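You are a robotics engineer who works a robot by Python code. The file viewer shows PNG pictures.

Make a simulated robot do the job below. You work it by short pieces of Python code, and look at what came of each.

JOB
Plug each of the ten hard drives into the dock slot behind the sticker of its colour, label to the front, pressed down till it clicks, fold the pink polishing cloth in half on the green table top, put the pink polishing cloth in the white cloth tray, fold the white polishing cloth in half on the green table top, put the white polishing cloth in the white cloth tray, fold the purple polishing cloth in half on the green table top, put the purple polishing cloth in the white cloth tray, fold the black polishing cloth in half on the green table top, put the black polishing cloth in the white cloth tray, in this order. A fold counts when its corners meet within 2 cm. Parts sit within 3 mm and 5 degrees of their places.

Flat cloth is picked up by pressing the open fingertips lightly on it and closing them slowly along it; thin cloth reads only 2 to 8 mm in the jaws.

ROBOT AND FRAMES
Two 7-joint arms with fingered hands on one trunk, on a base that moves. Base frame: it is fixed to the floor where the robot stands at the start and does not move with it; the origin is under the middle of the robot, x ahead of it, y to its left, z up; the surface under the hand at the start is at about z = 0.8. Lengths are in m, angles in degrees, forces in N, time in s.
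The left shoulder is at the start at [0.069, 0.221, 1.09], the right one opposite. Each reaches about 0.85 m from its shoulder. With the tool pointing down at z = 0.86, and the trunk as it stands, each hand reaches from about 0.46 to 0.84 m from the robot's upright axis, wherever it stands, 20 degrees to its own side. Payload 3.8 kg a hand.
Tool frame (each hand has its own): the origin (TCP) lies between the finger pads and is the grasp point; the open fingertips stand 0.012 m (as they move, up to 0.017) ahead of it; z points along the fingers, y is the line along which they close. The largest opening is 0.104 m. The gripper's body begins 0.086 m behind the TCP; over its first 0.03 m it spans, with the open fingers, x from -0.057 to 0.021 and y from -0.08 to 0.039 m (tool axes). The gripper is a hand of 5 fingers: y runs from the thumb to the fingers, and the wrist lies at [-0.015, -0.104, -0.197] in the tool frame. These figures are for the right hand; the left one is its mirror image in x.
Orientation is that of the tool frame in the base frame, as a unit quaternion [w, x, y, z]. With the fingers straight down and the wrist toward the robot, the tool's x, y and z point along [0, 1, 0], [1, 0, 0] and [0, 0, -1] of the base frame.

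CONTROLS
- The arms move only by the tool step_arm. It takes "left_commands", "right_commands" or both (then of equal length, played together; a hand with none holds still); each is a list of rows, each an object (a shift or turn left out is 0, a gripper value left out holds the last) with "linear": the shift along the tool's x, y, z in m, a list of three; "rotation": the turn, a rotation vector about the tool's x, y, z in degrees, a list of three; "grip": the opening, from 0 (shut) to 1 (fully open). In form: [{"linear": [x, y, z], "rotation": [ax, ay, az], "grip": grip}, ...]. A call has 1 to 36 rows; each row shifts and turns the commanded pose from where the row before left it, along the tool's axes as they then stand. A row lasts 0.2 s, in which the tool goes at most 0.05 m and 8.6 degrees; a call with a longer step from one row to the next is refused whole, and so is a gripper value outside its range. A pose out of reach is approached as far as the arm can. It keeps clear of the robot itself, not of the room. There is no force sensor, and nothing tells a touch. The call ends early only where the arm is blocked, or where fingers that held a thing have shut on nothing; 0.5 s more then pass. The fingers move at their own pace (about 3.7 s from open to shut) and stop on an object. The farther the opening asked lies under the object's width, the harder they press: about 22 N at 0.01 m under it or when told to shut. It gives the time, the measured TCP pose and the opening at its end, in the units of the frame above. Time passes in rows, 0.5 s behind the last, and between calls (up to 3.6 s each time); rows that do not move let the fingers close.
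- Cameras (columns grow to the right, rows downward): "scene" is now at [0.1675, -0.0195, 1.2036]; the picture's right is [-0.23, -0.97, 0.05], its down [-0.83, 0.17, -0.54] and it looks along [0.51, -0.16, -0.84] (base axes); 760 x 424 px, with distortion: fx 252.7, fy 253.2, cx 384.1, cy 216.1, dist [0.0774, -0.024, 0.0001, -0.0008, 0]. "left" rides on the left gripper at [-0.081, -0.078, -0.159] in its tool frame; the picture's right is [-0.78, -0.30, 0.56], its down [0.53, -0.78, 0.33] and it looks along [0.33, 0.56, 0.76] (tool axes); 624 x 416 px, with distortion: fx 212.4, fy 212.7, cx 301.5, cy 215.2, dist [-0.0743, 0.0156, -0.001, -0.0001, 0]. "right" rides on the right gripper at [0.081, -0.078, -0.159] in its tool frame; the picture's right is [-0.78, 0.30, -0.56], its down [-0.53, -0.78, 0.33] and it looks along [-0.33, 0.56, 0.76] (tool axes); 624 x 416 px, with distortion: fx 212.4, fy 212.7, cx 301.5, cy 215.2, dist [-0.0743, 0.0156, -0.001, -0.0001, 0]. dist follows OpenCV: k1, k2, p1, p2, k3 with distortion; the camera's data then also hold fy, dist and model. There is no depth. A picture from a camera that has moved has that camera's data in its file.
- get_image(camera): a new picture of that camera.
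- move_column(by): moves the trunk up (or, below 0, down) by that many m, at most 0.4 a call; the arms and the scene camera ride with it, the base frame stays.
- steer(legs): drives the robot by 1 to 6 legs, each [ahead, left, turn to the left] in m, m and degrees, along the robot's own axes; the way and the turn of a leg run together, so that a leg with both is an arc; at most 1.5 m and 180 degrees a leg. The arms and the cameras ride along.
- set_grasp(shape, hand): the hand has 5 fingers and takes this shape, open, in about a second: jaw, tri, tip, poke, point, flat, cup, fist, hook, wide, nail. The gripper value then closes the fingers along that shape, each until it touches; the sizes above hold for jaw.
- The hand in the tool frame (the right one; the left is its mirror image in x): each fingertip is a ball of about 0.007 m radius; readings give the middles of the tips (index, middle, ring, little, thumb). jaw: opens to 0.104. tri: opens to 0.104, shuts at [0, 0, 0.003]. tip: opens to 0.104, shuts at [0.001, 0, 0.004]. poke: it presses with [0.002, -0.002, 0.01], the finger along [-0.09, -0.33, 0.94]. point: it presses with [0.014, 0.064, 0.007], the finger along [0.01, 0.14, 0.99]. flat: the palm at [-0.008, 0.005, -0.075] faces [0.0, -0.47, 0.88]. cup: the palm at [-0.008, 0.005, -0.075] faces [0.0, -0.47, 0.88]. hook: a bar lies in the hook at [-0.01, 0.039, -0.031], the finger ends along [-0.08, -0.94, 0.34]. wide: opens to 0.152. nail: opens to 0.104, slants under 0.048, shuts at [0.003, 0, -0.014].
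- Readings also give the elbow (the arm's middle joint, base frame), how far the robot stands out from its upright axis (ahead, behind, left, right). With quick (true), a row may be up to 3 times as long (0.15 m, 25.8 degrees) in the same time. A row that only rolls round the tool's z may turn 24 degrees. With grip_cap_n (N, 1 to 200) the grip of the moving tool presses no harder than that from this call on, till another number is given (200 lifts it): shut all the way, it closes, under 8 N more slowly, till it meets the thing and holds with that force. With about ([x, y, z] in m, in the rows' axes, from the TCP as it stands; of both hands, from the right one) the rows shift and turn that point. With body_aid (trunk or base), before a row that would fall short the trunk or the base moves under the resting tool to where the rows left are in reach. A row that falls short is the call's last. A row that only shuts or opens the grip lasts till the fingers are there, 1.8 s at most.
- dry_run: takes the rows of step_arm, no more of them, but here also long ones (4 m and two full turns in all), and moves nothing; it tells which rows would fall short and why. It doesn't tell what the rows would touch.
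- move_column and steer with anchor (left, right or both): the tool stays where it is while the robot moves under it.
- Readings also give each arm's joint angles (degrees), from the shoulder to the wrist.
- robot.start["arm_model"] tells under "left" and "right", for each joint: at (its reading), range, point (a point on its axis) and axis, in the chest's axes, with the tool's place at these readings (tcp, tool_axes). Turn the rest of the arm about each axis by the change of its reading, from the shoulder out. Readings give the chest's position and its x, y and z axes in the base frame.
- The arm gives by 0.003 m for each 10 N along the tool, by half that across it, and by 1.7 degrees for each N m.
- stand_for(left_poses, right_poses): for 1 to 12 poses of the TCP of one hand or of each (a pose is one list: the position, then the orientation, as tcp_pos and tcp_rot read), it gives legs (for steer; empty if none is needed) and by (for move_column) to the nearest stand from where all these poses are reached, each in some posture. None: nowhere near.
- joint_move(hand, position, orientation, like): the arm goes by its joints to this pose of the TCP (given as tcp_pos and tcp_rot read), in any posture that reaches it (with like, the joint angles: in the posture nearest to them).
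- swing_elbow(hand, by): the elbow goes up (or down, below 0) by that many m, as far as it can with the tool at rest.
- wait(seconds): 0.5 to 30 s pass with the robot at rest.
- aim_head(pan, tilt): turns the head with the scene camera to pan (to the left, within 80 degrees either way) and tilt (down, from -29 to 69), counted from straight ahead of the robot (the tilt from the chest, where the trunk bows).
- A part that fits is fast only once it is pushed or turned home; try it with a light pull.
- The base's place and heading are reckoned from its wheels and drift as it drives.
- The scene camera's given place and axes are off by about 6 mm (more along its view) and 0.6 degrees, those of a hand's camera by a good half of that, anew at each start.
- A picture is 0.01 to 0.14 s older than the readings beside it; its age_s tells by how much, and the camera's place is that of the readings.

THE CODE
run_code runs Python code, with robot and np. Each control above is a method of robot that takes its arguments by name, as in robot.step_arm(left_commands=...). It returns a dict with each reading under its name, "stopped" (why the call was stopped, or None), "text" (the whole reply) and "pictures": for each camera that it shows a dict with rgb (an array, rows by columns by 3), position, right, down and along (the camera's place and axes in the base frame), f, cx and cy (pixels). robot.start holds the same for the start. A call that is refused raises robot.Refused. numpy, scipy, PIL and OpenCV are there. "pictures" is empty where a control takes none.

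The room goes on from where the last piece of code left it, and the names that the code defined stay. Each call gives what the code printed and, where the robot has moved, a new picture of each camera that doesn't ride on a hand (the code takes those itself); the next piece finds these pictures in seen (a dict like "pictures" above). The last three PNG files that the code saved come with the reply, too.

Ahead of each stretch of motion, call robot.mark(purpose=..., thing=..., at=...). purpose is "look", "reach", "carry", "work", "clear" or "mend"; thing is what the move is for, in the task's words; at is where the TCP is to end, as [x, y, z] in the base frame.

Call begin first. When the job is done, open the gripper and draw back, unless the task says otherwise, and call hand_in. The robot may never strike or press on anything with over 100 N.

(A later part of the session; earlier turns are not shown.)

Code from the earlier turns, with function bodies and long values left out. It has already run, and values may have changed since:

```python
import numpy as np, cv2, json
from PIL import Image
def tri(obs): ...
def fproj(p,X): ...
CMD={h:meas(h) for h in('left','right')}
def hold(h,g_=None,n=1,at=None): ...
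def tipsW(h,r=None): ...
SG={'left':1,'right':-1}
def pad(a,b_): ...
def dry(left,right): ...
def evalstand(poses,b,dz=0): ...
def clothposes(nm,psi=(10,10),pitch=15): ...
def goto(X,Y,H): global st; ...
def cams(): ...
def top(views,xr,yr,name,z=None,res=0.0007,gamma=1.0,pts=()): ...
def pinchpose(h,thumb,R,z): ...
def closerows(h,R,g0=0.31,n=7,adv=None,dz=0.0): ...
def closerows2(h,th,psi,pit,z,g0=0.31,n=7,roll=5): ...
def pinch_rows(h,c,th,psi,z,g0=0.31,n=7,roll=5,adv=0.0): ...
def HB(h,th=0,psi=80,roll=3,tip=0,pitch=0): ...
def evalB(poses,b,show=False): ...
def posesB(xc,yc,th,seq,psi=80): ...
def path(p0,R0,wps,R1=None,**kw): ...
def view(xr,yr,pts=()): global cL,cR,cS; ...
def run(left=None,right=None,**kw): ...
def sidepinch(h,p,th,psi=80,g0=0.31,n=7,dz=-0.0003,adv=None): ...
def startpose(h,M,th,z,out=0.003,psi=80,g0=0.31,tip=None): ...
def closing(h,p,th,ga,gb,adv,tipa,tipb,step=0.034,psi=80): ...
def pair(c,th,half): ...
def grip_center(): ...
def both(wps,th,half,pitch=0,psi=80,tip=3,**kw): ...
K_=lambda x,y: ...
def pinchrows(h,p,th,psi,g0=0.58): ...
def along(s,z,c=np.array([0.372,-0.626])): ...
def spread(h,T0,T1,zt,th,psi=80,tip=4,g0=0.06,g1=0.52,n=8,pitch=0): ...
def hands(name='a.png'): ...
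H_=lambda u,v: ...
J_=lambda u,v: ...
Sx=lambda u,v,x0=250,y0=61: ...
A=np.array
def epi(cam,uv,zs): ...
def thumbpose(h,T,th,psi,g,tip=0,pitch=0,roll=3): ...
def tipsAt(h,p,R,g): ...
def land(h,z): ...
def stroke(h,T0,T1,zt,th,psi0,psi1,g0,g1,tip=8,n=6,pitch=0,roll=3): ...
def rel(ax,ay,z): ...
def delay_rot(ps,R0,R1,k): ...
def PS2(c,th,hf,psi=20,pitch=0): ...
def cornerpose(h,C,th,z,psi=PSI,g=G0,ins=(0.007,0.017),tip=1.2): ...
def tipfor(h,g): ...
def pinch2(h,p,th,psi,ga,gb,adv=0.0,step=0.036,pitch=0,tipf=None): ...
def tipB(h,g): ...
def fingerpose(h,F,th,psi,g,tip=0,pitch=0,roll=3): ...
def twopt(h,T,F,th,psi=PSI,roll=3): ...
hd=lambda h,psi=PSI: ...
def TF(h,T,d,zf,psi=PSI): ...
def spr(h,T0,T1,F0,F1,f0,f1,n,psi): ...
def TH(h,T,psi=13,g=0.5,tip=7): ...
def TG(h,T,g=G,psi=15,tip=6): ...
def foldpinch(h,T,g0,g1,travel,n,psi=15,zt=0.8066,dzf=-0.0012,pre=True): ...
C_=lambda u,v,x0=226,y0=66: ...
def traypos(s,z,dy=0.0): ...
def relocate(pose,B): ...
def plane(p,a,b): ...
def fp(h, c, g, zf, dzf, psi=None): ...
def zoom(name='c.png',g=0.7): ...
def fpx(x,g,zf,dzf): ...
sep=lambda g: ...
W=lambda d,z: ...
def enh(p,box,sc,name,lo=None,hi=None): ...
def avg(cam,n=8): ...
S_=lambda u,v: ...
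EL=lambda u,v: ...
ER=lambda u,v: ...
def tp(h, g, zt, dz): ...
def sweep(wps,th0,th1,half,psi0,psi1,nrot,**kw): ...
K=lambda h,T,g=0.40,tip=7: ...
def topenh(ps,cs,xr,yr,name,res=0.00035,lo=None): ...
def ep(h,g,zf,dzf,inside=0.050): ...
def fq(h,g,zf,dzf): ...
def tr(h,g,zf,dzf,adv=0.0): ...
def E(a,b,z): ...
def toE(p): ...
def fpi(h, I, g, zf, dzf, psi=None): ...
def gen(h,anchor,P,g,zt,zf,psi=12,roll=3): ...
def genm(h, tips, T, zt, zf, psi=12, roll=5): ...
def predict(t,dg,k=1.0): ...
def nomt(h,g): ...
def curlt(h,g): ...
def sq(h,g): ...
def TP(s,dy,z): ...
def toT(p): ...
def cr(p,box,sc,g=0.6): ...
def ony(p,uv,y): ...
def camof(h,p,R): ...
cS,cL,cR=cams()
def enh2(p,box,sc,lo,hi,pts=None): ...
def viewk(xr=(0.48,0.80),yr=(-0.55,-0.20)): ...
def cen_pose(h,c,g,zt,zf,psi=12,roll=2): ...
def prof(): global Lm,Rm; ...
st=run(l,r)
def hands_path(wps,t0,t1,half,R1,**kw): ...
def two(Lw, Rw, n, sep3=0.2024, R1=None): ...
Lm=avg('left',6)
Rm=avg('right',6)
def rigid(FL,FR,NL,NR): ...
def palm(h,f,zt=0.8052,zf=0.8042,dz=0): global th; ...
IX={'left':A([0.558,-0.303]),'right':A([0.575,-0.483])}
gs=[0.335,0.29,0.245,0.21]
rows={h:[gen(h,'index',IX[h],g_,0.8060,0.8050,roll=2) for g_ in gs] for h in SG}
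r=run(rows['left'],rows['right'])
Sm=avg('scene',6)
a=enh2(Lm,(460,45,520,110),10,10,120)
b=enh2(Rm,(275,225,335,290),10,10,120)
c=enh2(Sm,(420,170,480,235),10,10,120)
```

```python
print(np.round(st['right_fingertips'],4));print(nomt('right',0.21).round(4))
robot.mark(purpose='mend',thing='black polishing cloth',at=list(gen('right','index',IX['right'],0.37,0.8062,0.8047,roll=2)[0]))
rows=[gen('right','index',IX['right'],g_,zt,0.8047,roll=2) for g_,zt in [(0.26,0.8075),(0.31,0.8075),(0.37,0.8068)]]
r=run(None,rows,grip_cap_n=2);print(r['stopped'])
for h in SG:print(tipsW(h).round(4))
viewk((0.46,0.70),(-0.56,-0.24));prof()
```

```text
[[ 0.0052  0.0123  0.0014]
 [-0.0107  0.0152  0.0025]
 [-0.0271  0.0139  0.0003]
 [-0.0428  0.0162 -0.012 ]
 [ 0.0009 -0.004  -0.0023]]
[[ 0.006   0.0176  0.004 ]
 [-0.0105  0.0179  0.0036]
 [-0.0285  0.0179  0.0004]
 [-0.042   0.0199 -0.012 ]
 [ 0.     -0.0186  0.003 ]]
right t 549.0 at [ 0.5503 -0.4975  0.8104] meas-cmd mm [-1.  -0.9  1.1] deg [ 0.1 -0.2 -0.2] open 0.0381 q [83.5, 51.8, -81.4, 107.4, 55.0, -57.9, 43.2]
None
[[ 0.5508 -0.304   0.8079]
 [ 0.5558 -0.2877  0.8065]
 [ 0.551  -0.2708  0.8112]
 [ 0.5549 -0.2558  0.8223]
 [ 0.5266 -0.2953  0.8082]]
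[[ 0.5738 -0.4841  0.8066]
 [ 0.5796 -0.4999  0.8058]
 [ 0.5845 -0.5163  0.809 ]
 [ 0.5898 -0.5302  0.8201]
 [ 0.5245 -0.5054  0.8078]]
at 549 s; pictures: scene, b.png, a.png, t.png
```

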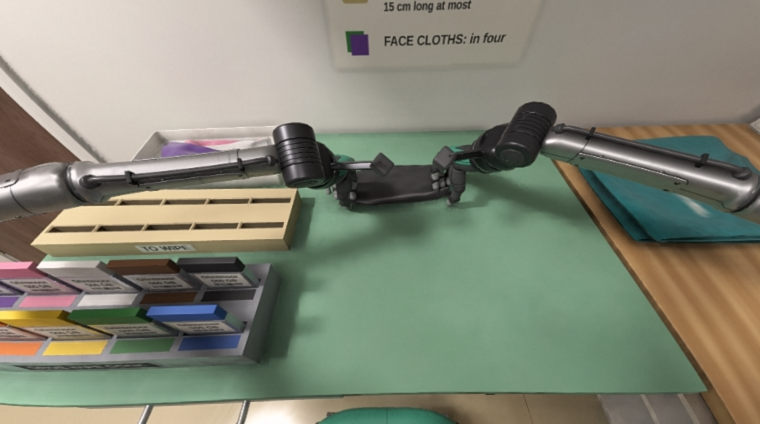

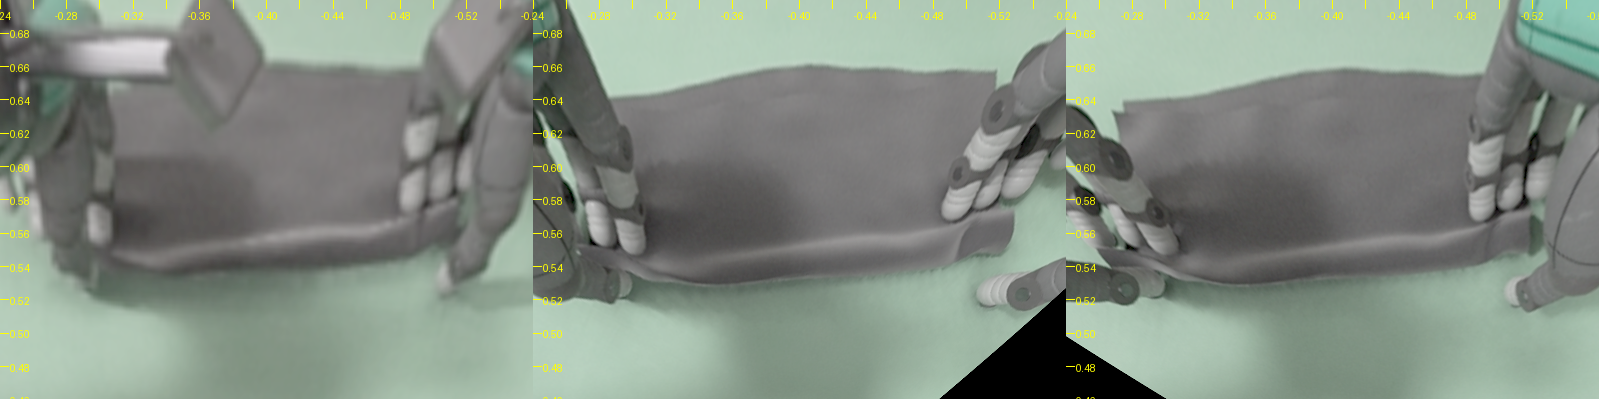

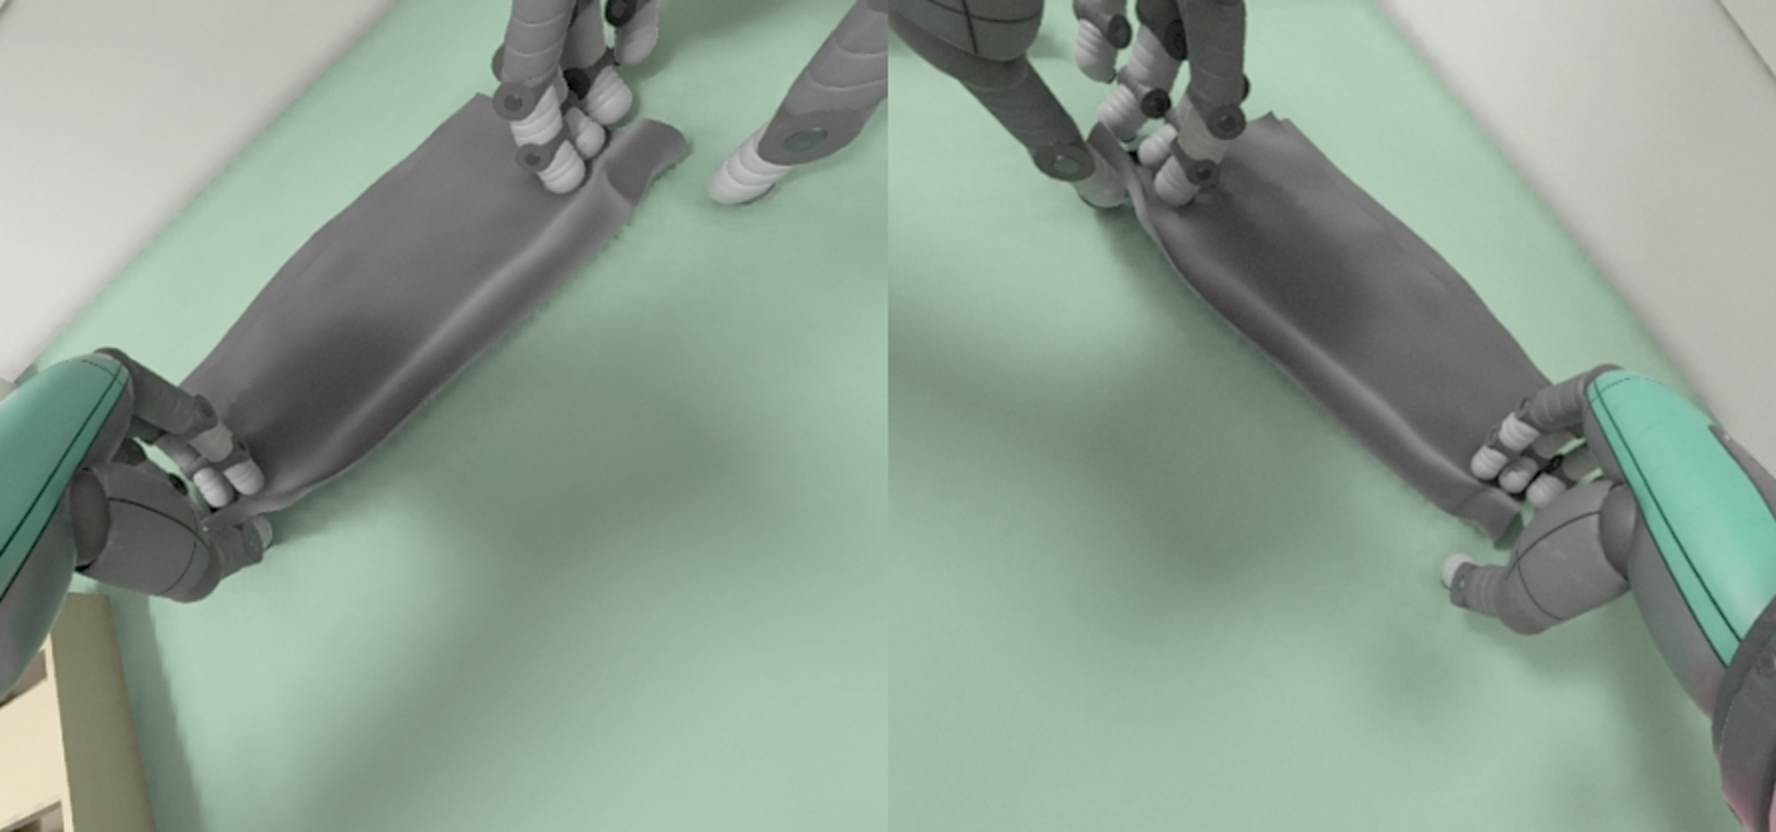

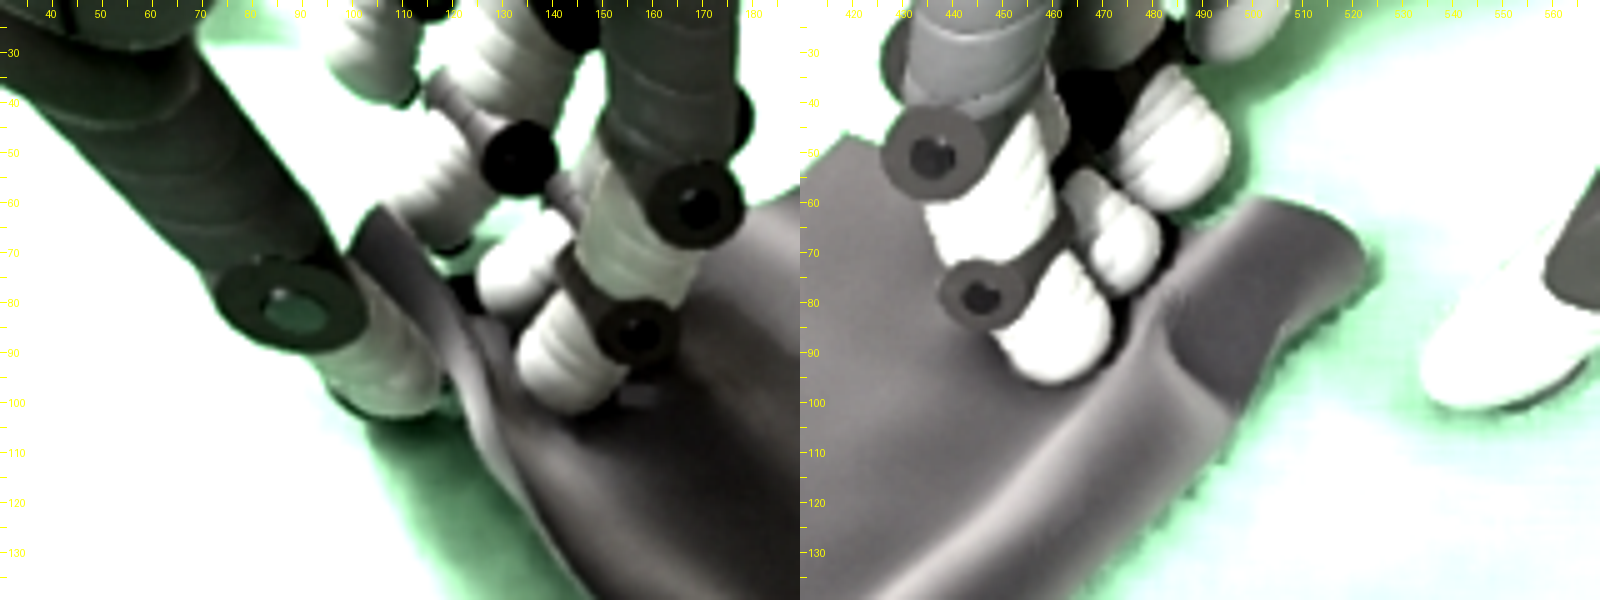

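```python
IX['right']=A([0.573,-0.467]);PSR=15
GR=lambda g_,zt,zf,P=None:gen('right','index',IX['right'] if P is None else P,g_,zt,zf,psi=PSR,roll=2)
p0,R0=CMD['right'];p1,R1r,_=GR(0.37,0.8054,0.8048)
rows=[(p0+A([0.001,0.001,0.006]),R0),((p0+p1)/2+A([0.001,0,0.008]),R1r),(p1+A([0,0,0.005]),R1r),(p1,R1r)]
cl=CMD['left'][0]+CMD['left'][1]@A([-0.081,-0.078,-0.159]);print(np.linalg.norm(cl-(p1+R1r@A([0.081,-0.078,-0.159]))))
rows+=[GR(g_,0.8052,0.8048) for g_ in (0.34,0.31,0.28,0.26)]
r=run(None,rows);print(r['stopped'])
for h in SG:print(tipsW(h).round(4))
viewk((0.46,0.70),(-0.56,-0.24));prof()
```

```text
0.07858872266546281
right t 552.0 at [ 0.5556 -0.481   0.8093] meas-cmd mm [ 0.3 -1.1  0.8] deg [-0.1  0.1  0.1] open 0.0284 q [82.8, 50.0, -81.2, 106.5, 54.2, -56.0, 41.3]
None
[[ 0.5511 -0.304   0.8078]
 [ 0.5561 -0.2877  0.8064]
 [ 0.5513 -0.2708  0.8111]
 [ 0.5552 -0.2558  0.8222]
 [ 0.5269 -0.2953  0.8081]]
[[ 0.5731 -0.4693  0.8049]
 [ 0.5789 -0.4844  0.8065]
 [ 0.5841 -0.4994  0.8081]
 [ 0.5917 -0.5139  0.8202]
 [ 0.5358 -0.4882  0.806 ]]
at 552 s; pictures: scene, b.png, a.png, t.png
```

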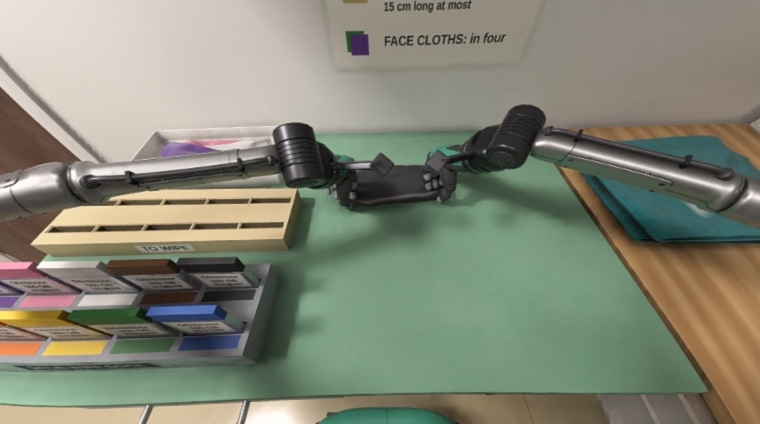

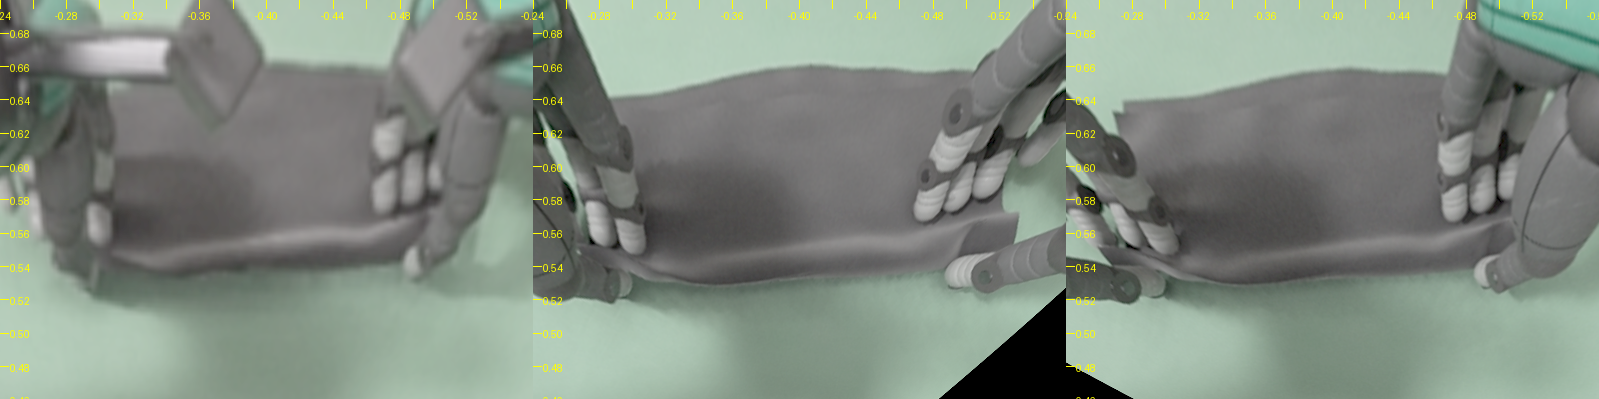

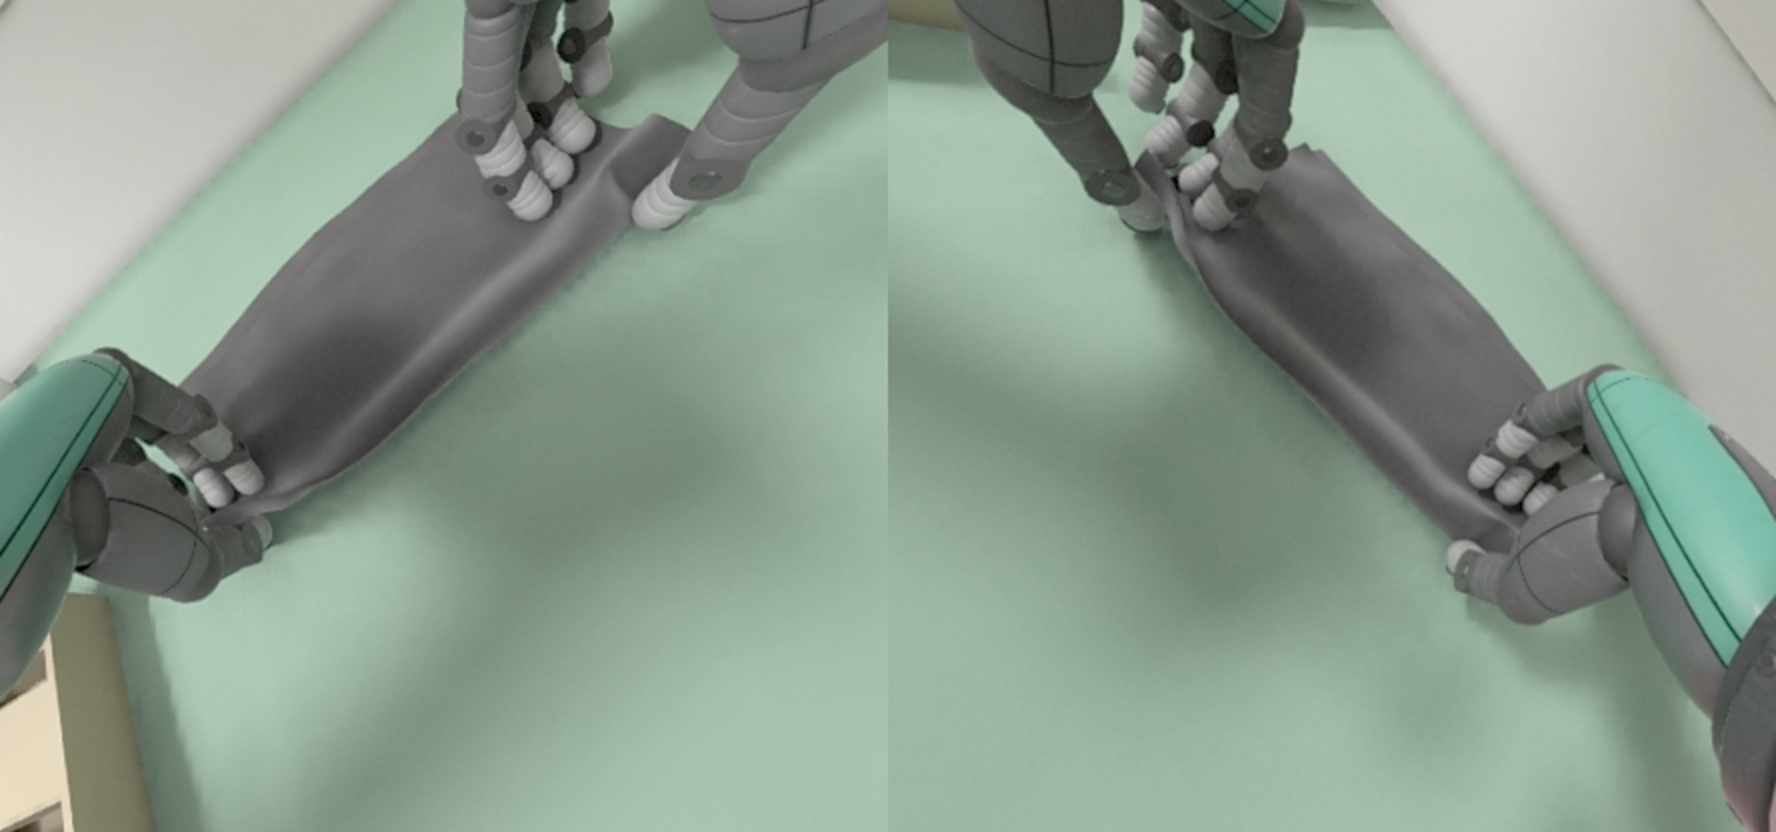

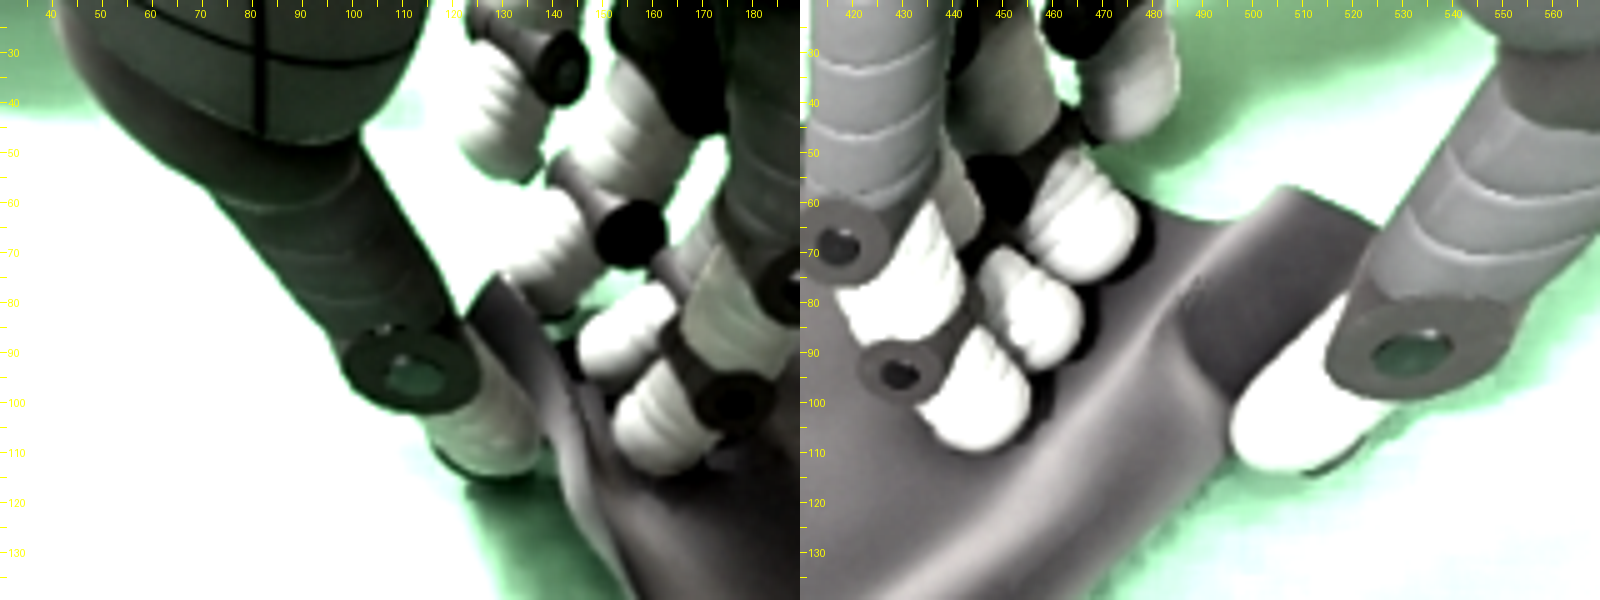

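```python
rows=[GR(g_,0.8052,0.8048) for g_ in (0.23,0.20,0.17)]
r=run(None,rows);print(r['stopped'])
for h in SG:print(tipsW(h).round(4))
viewk((0.46,0.70),(-0.56,-0.24));prof()
```

```text
right t 553.1 at [ 0.5593 -0.4794  0.809 ] meas-cmd mm [-0.3 -1.   0.5] deg [ 0.  -0.   0.1] open 0.0246 q [82.7, 49.4, -81.1, 105.7, 54.1, -55.6, 41.0]
None
[[ 0.5509 -0.304   0.8078]
 [ 0.5559 -0.2877  0.8064]
 [ 0.5511 -0.2708  0.8111]
 [ 0.555  -0.2558  0.8222]
 [ 0.5267 -0.2953  0.8081]]
[[ 0.5743 -0.4668  0.8054]
 [ 0.5803 -0.4828  0.8058]
 [ 0.5814 -0.5     0.809 ]
 [ 0.5901 -0.5141  0.8202]
 [ 0.5424 -0.4847  0.8062]]
at 553 s; pictures: scene, b.png, a.png, t.png
```

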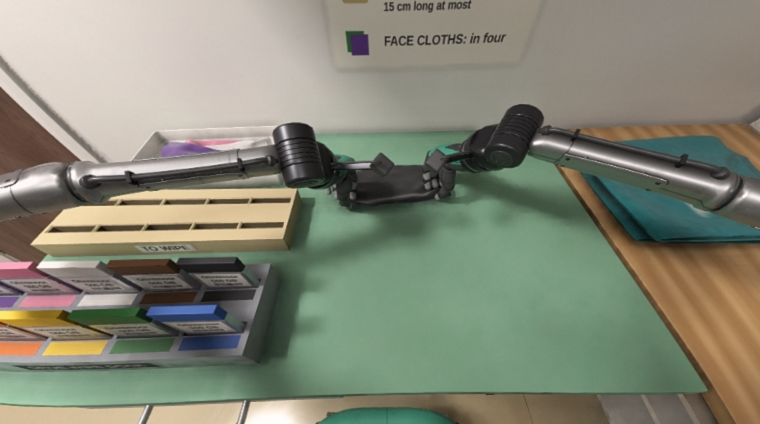

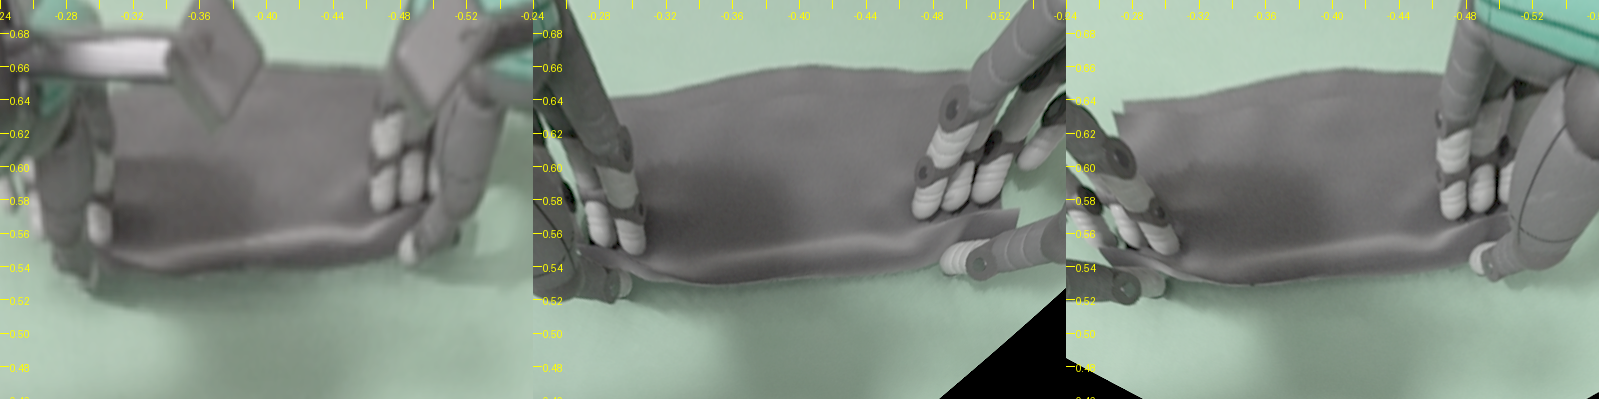

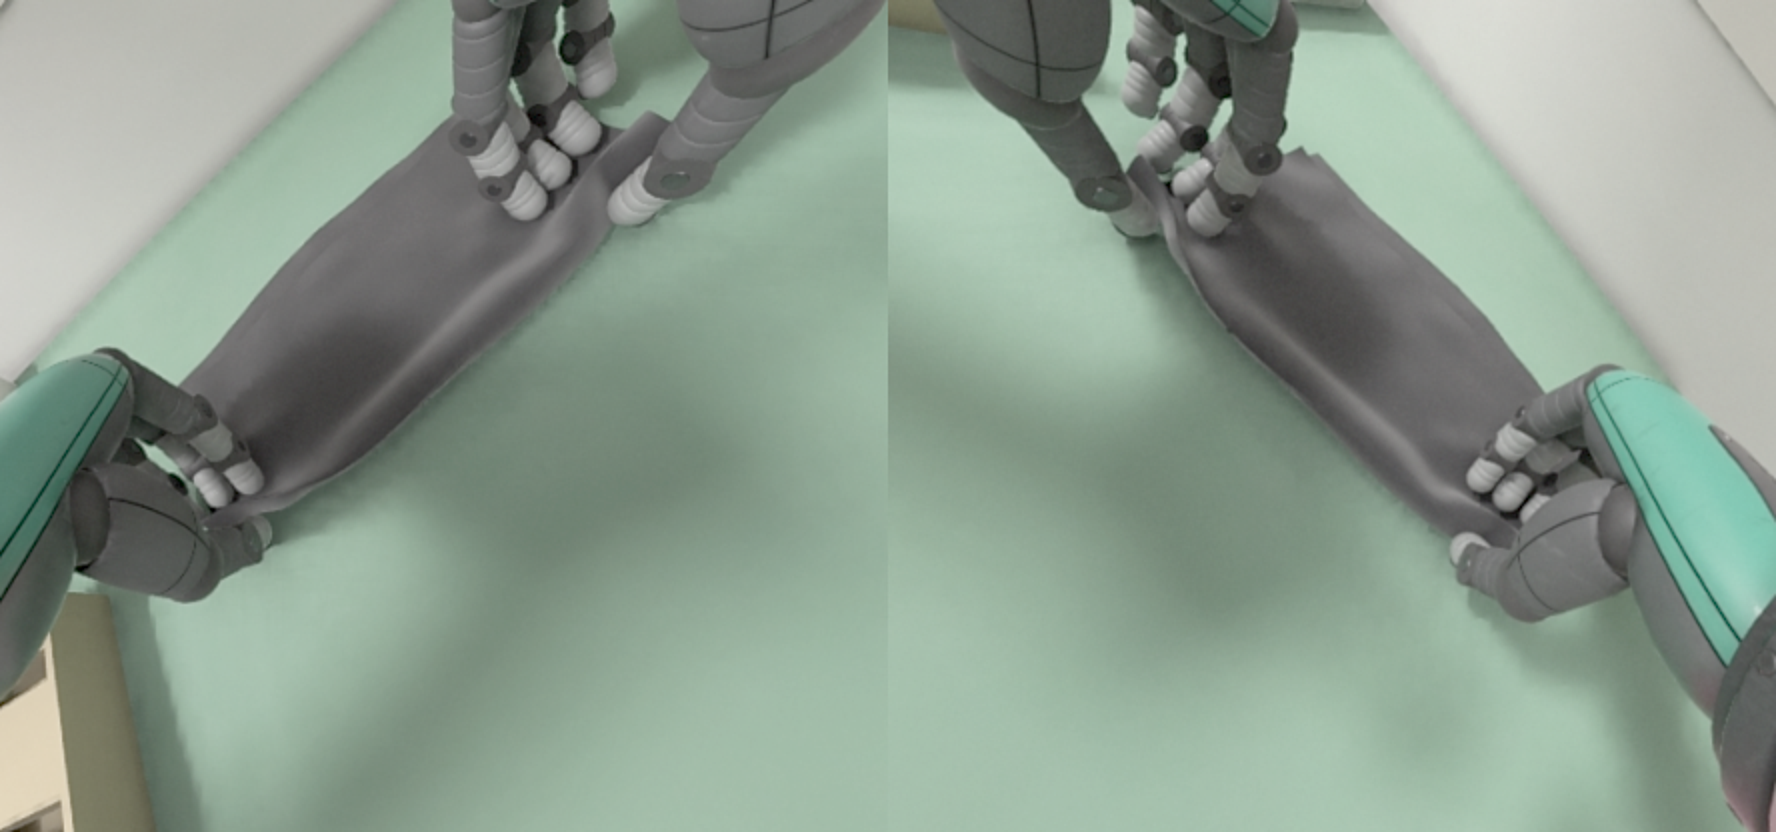

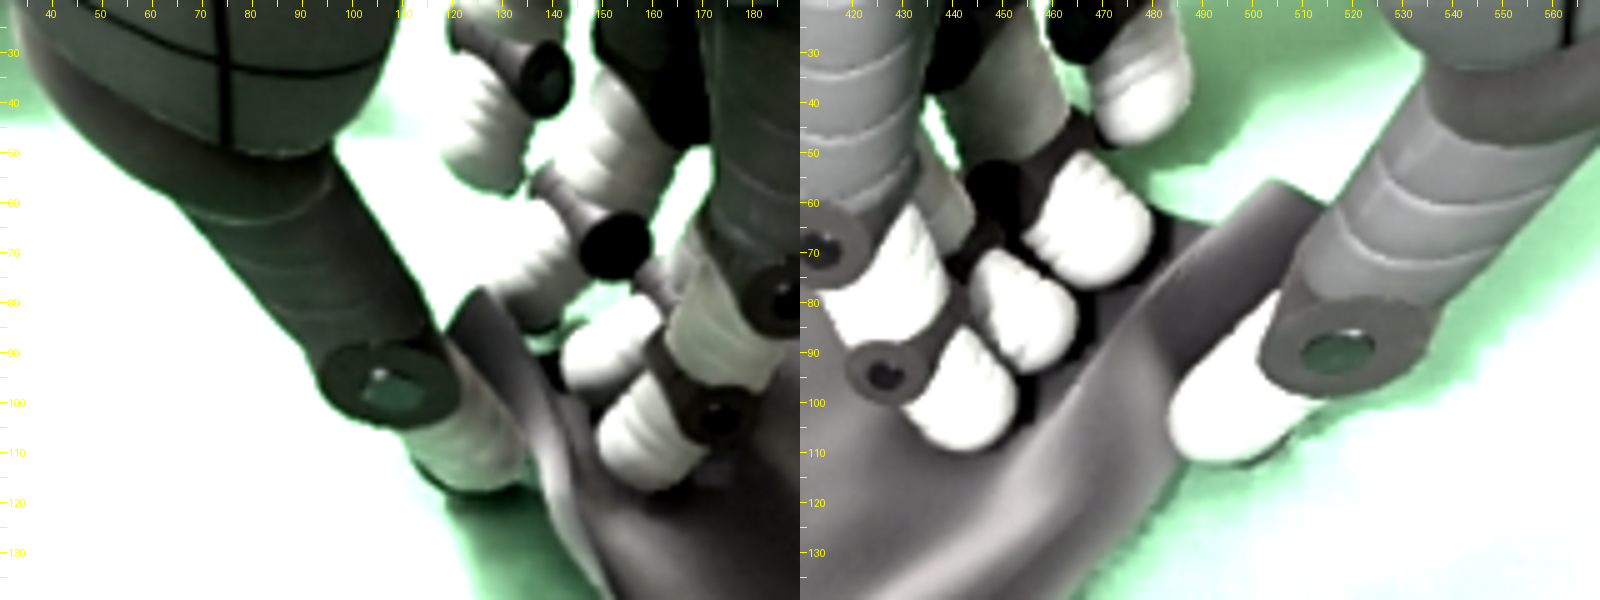

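```python
GL=lambda g_,zt,zf,P=None:gen('left','index',IX['left'] if P is None else P,g_,zt,zf,psi=12,roll=2)
pL,RL=CMD['left']
L=[(pL+A([0.001,0,0.0005]),RL,0.15),(pL+A([0.002,0,0.001]),RL,0.08),(pL+A([0.002,0,0.001]),RL,0.0)]
Rr=[GR(g_,0.8054,0.8048) for g_ in (0.23,0.29,0.29)]
r=run(L,Rr);print(r['stopped'])
print(st['left_opening']);print(tipsW('left').round(4))
r=run(hold('left',0.0,3),None);print(st['left_opening']);print(tipsW('left').round(4))
viewk((0.46,0.70),(-0.56,-0.24));prof()
```

```text
left t 555.0 at [ 0.5415 -0.2963  0.8117] meas-cmd mm [-0.9 -1.7  1.7] deg [ 0.2 -0.1 -0.2] open 0.0039 q [91.9, 43.1, -92.5, 111.8, 44.0, -68.5, 74.2]
right t 555.0 at [ 0.554  -0.4814  0.8097] meas-cmd mm [ 0.2 -0.9  1.1] deg [ 0.2 -0.3  0.2] open 0.0304 q [82.5, 50.4, -80.9, 107.0, 54.2, -55.7, 41.2]
None
0.0039
[[ 0.5503 -0.3031  0.8085]
 [ 0.5521 -0.2862  0.8078]
 [ 0.5491 -0.269   0.8105]
 [ 0.5536 -0.2546  0.8224]
 [ 0.5359 -0.2963  0.8099]]
left t 555.9 at [ 0.5416 -0.2962  0.8117] meas-cmd mm [-0.8 -1.6  1.7] deg [ 0.2 -0.1 -0.2] open 0.002 q [91.9, 43.1, -92.5, 111.8, 44.0, -68.5, 74.2]
0.002
[[ 0.5496 -0.3045  0.808 ]
 [ 0.5508 -0.2866  0.8089]
 [ 0.5483 -0.269   0.8106]
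 [ 0.5526 -0.2531  0.8224]
 [ 0.5366 -0.2986  0.8096]]
at 556 s; pictures: scene, b.png, a.png, t.png
```

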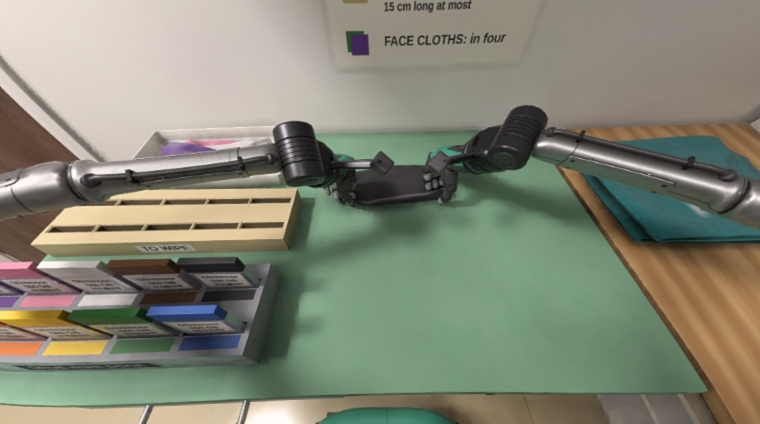

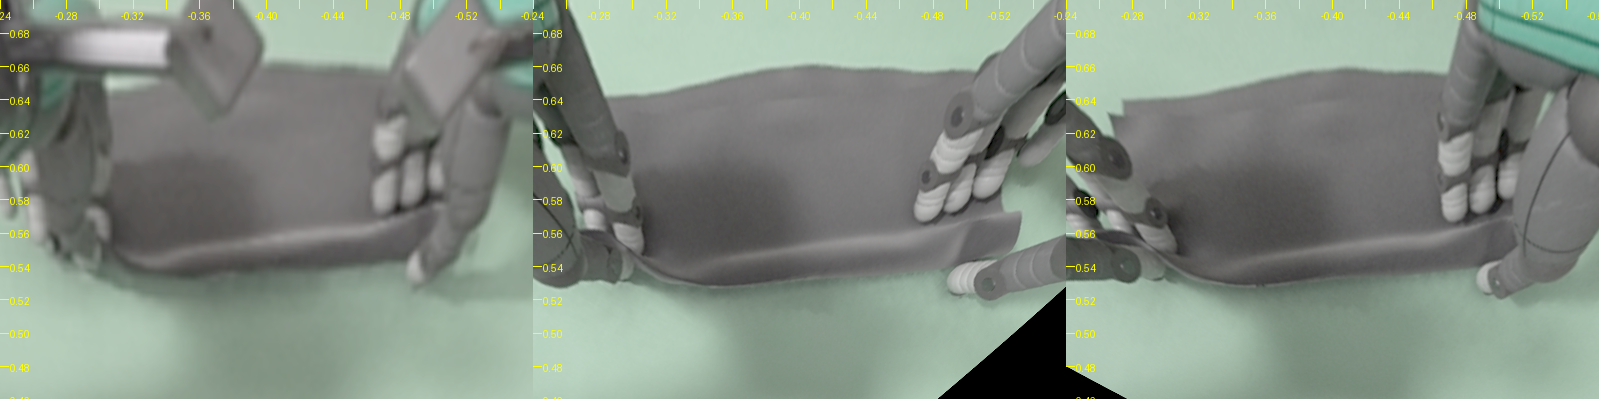

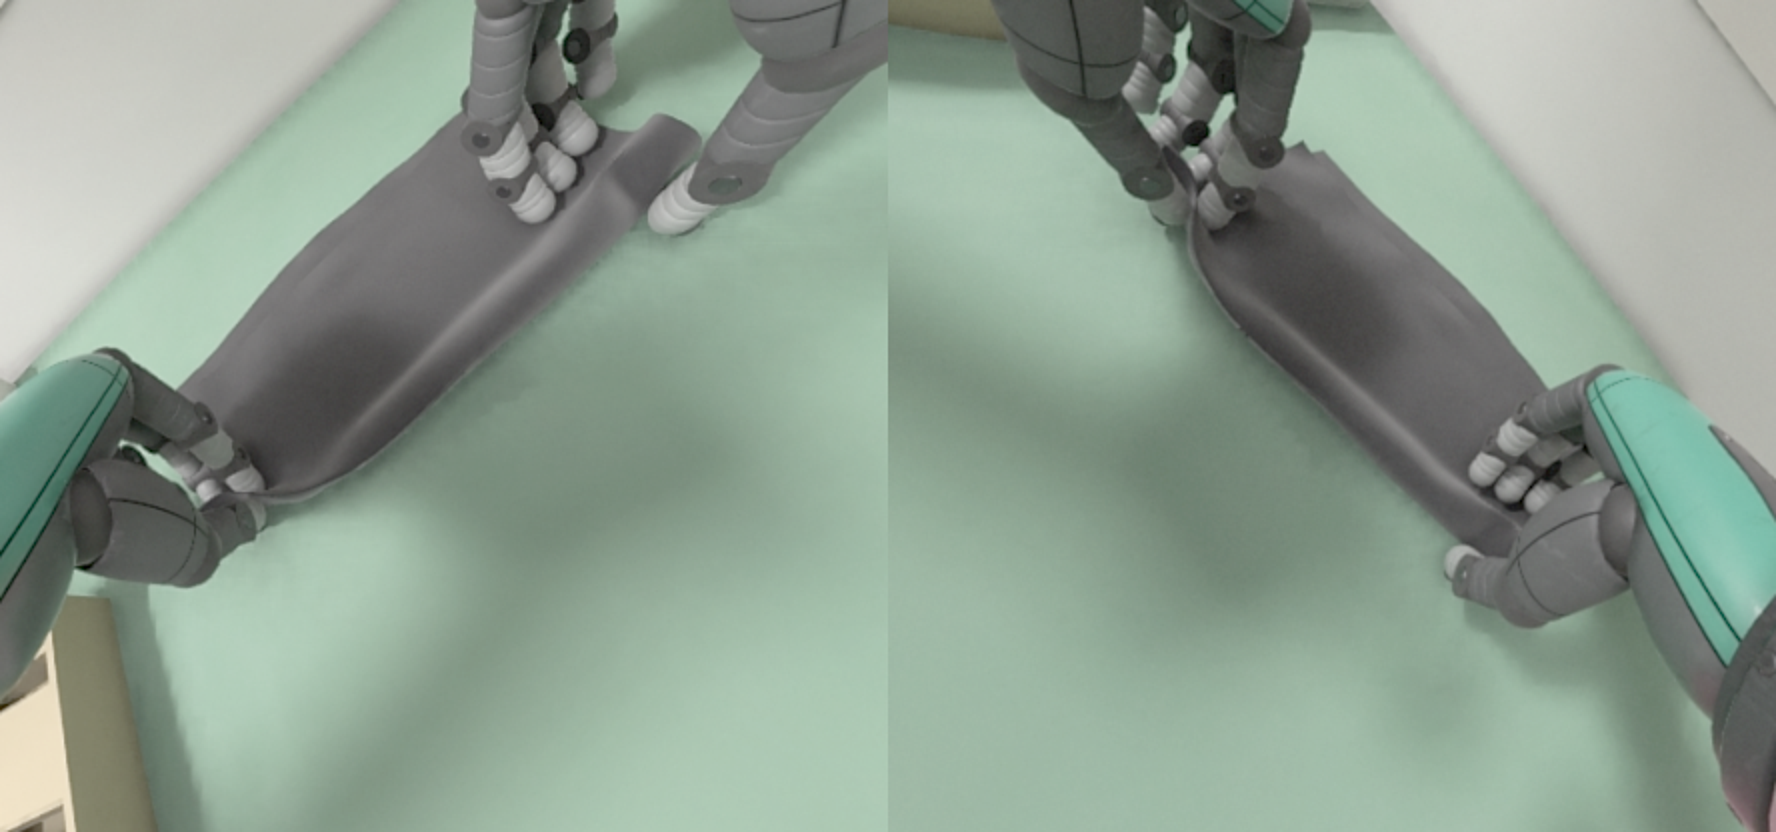

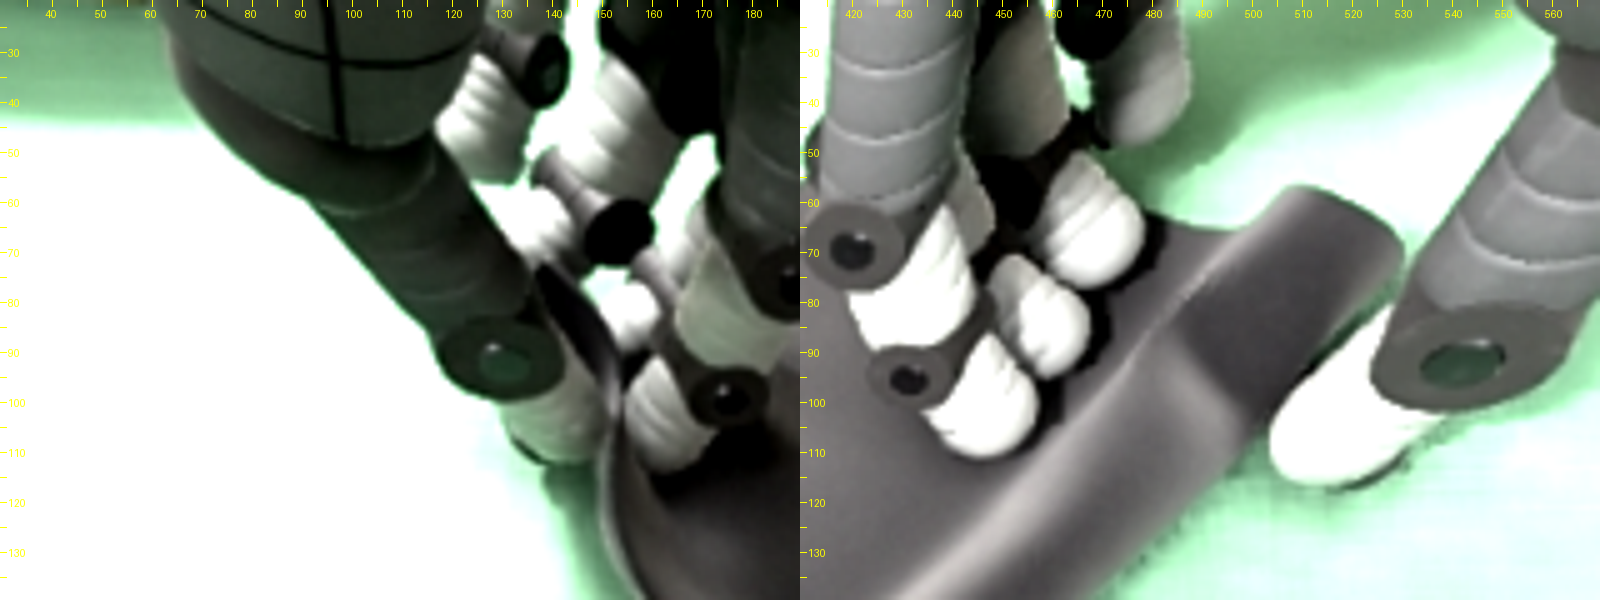

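```python
robot.mark(purpose='reach',thing='black polishing cloth',at=[0.558,-0.301,0.865])
pL,RL=CMD['left']
L=[(pL+A(d),RL) for d in [(0,0,0.006),(0.002,-0.0005,0.018),(0.006,-0.002,0.032),(0.012,-0.0045,0.046),(0.016,-0.006,0.055)]]
r=run(L,None,grip_cap_n=3);print(r['stopped'])
for h in SG:print(tipsW(h).round(4))
viewk((0.46,0.70),(-0.56,-0.24))
Lm=avg('left',6);Rm=avg('right',6);Sm=avg('scene',6)
c=fproj(cL,np.array([[0.55,-0.49,0.805]]))[0].astype(int)
a=enh2(Lm,(c[0]-50,c[1]-40,c[0]+40,c[1]+50),7,10,120);b=enh2(Rm,(240,210,330,300),7,10,120);c=enh2(Sm,(380,150,470,240),7,10,120)
Image.fromarray(np.hstack([a,b,c])).save('t.png')
```

```text
left t 558.2 at [ 0.5579 -0.3026  0.8659] meas-cmd mm [-0.5 -2.   0.9] deg [ 0.1  0.  -0.2] open 0.0 q [96.0, 41.3, -87.8, 109.3, 51.1, -72.4, 69.3]
None
[[ 0.5646 -0.3093  0.8616]
 [ 0.5671 -0.2928  0.8618]
 [ 0.5624 -0.2748  0.8647]
 [ 0.567  -0.2605  0.8762]
 [ 0.5507 -0.302   0.8636]]
[[ 0.573  -0.4684  0.8064]
 [ 0.5787 -0.4829  0.8063]
 [ 0.5843 -0.4992  0.8093]
 [ 0.5914 -0.5146  0.8205]
 [ 0.5335 -0.4891  0.8057]]
at 558 s; pictures: scene, b.png, a.png, t.png
```

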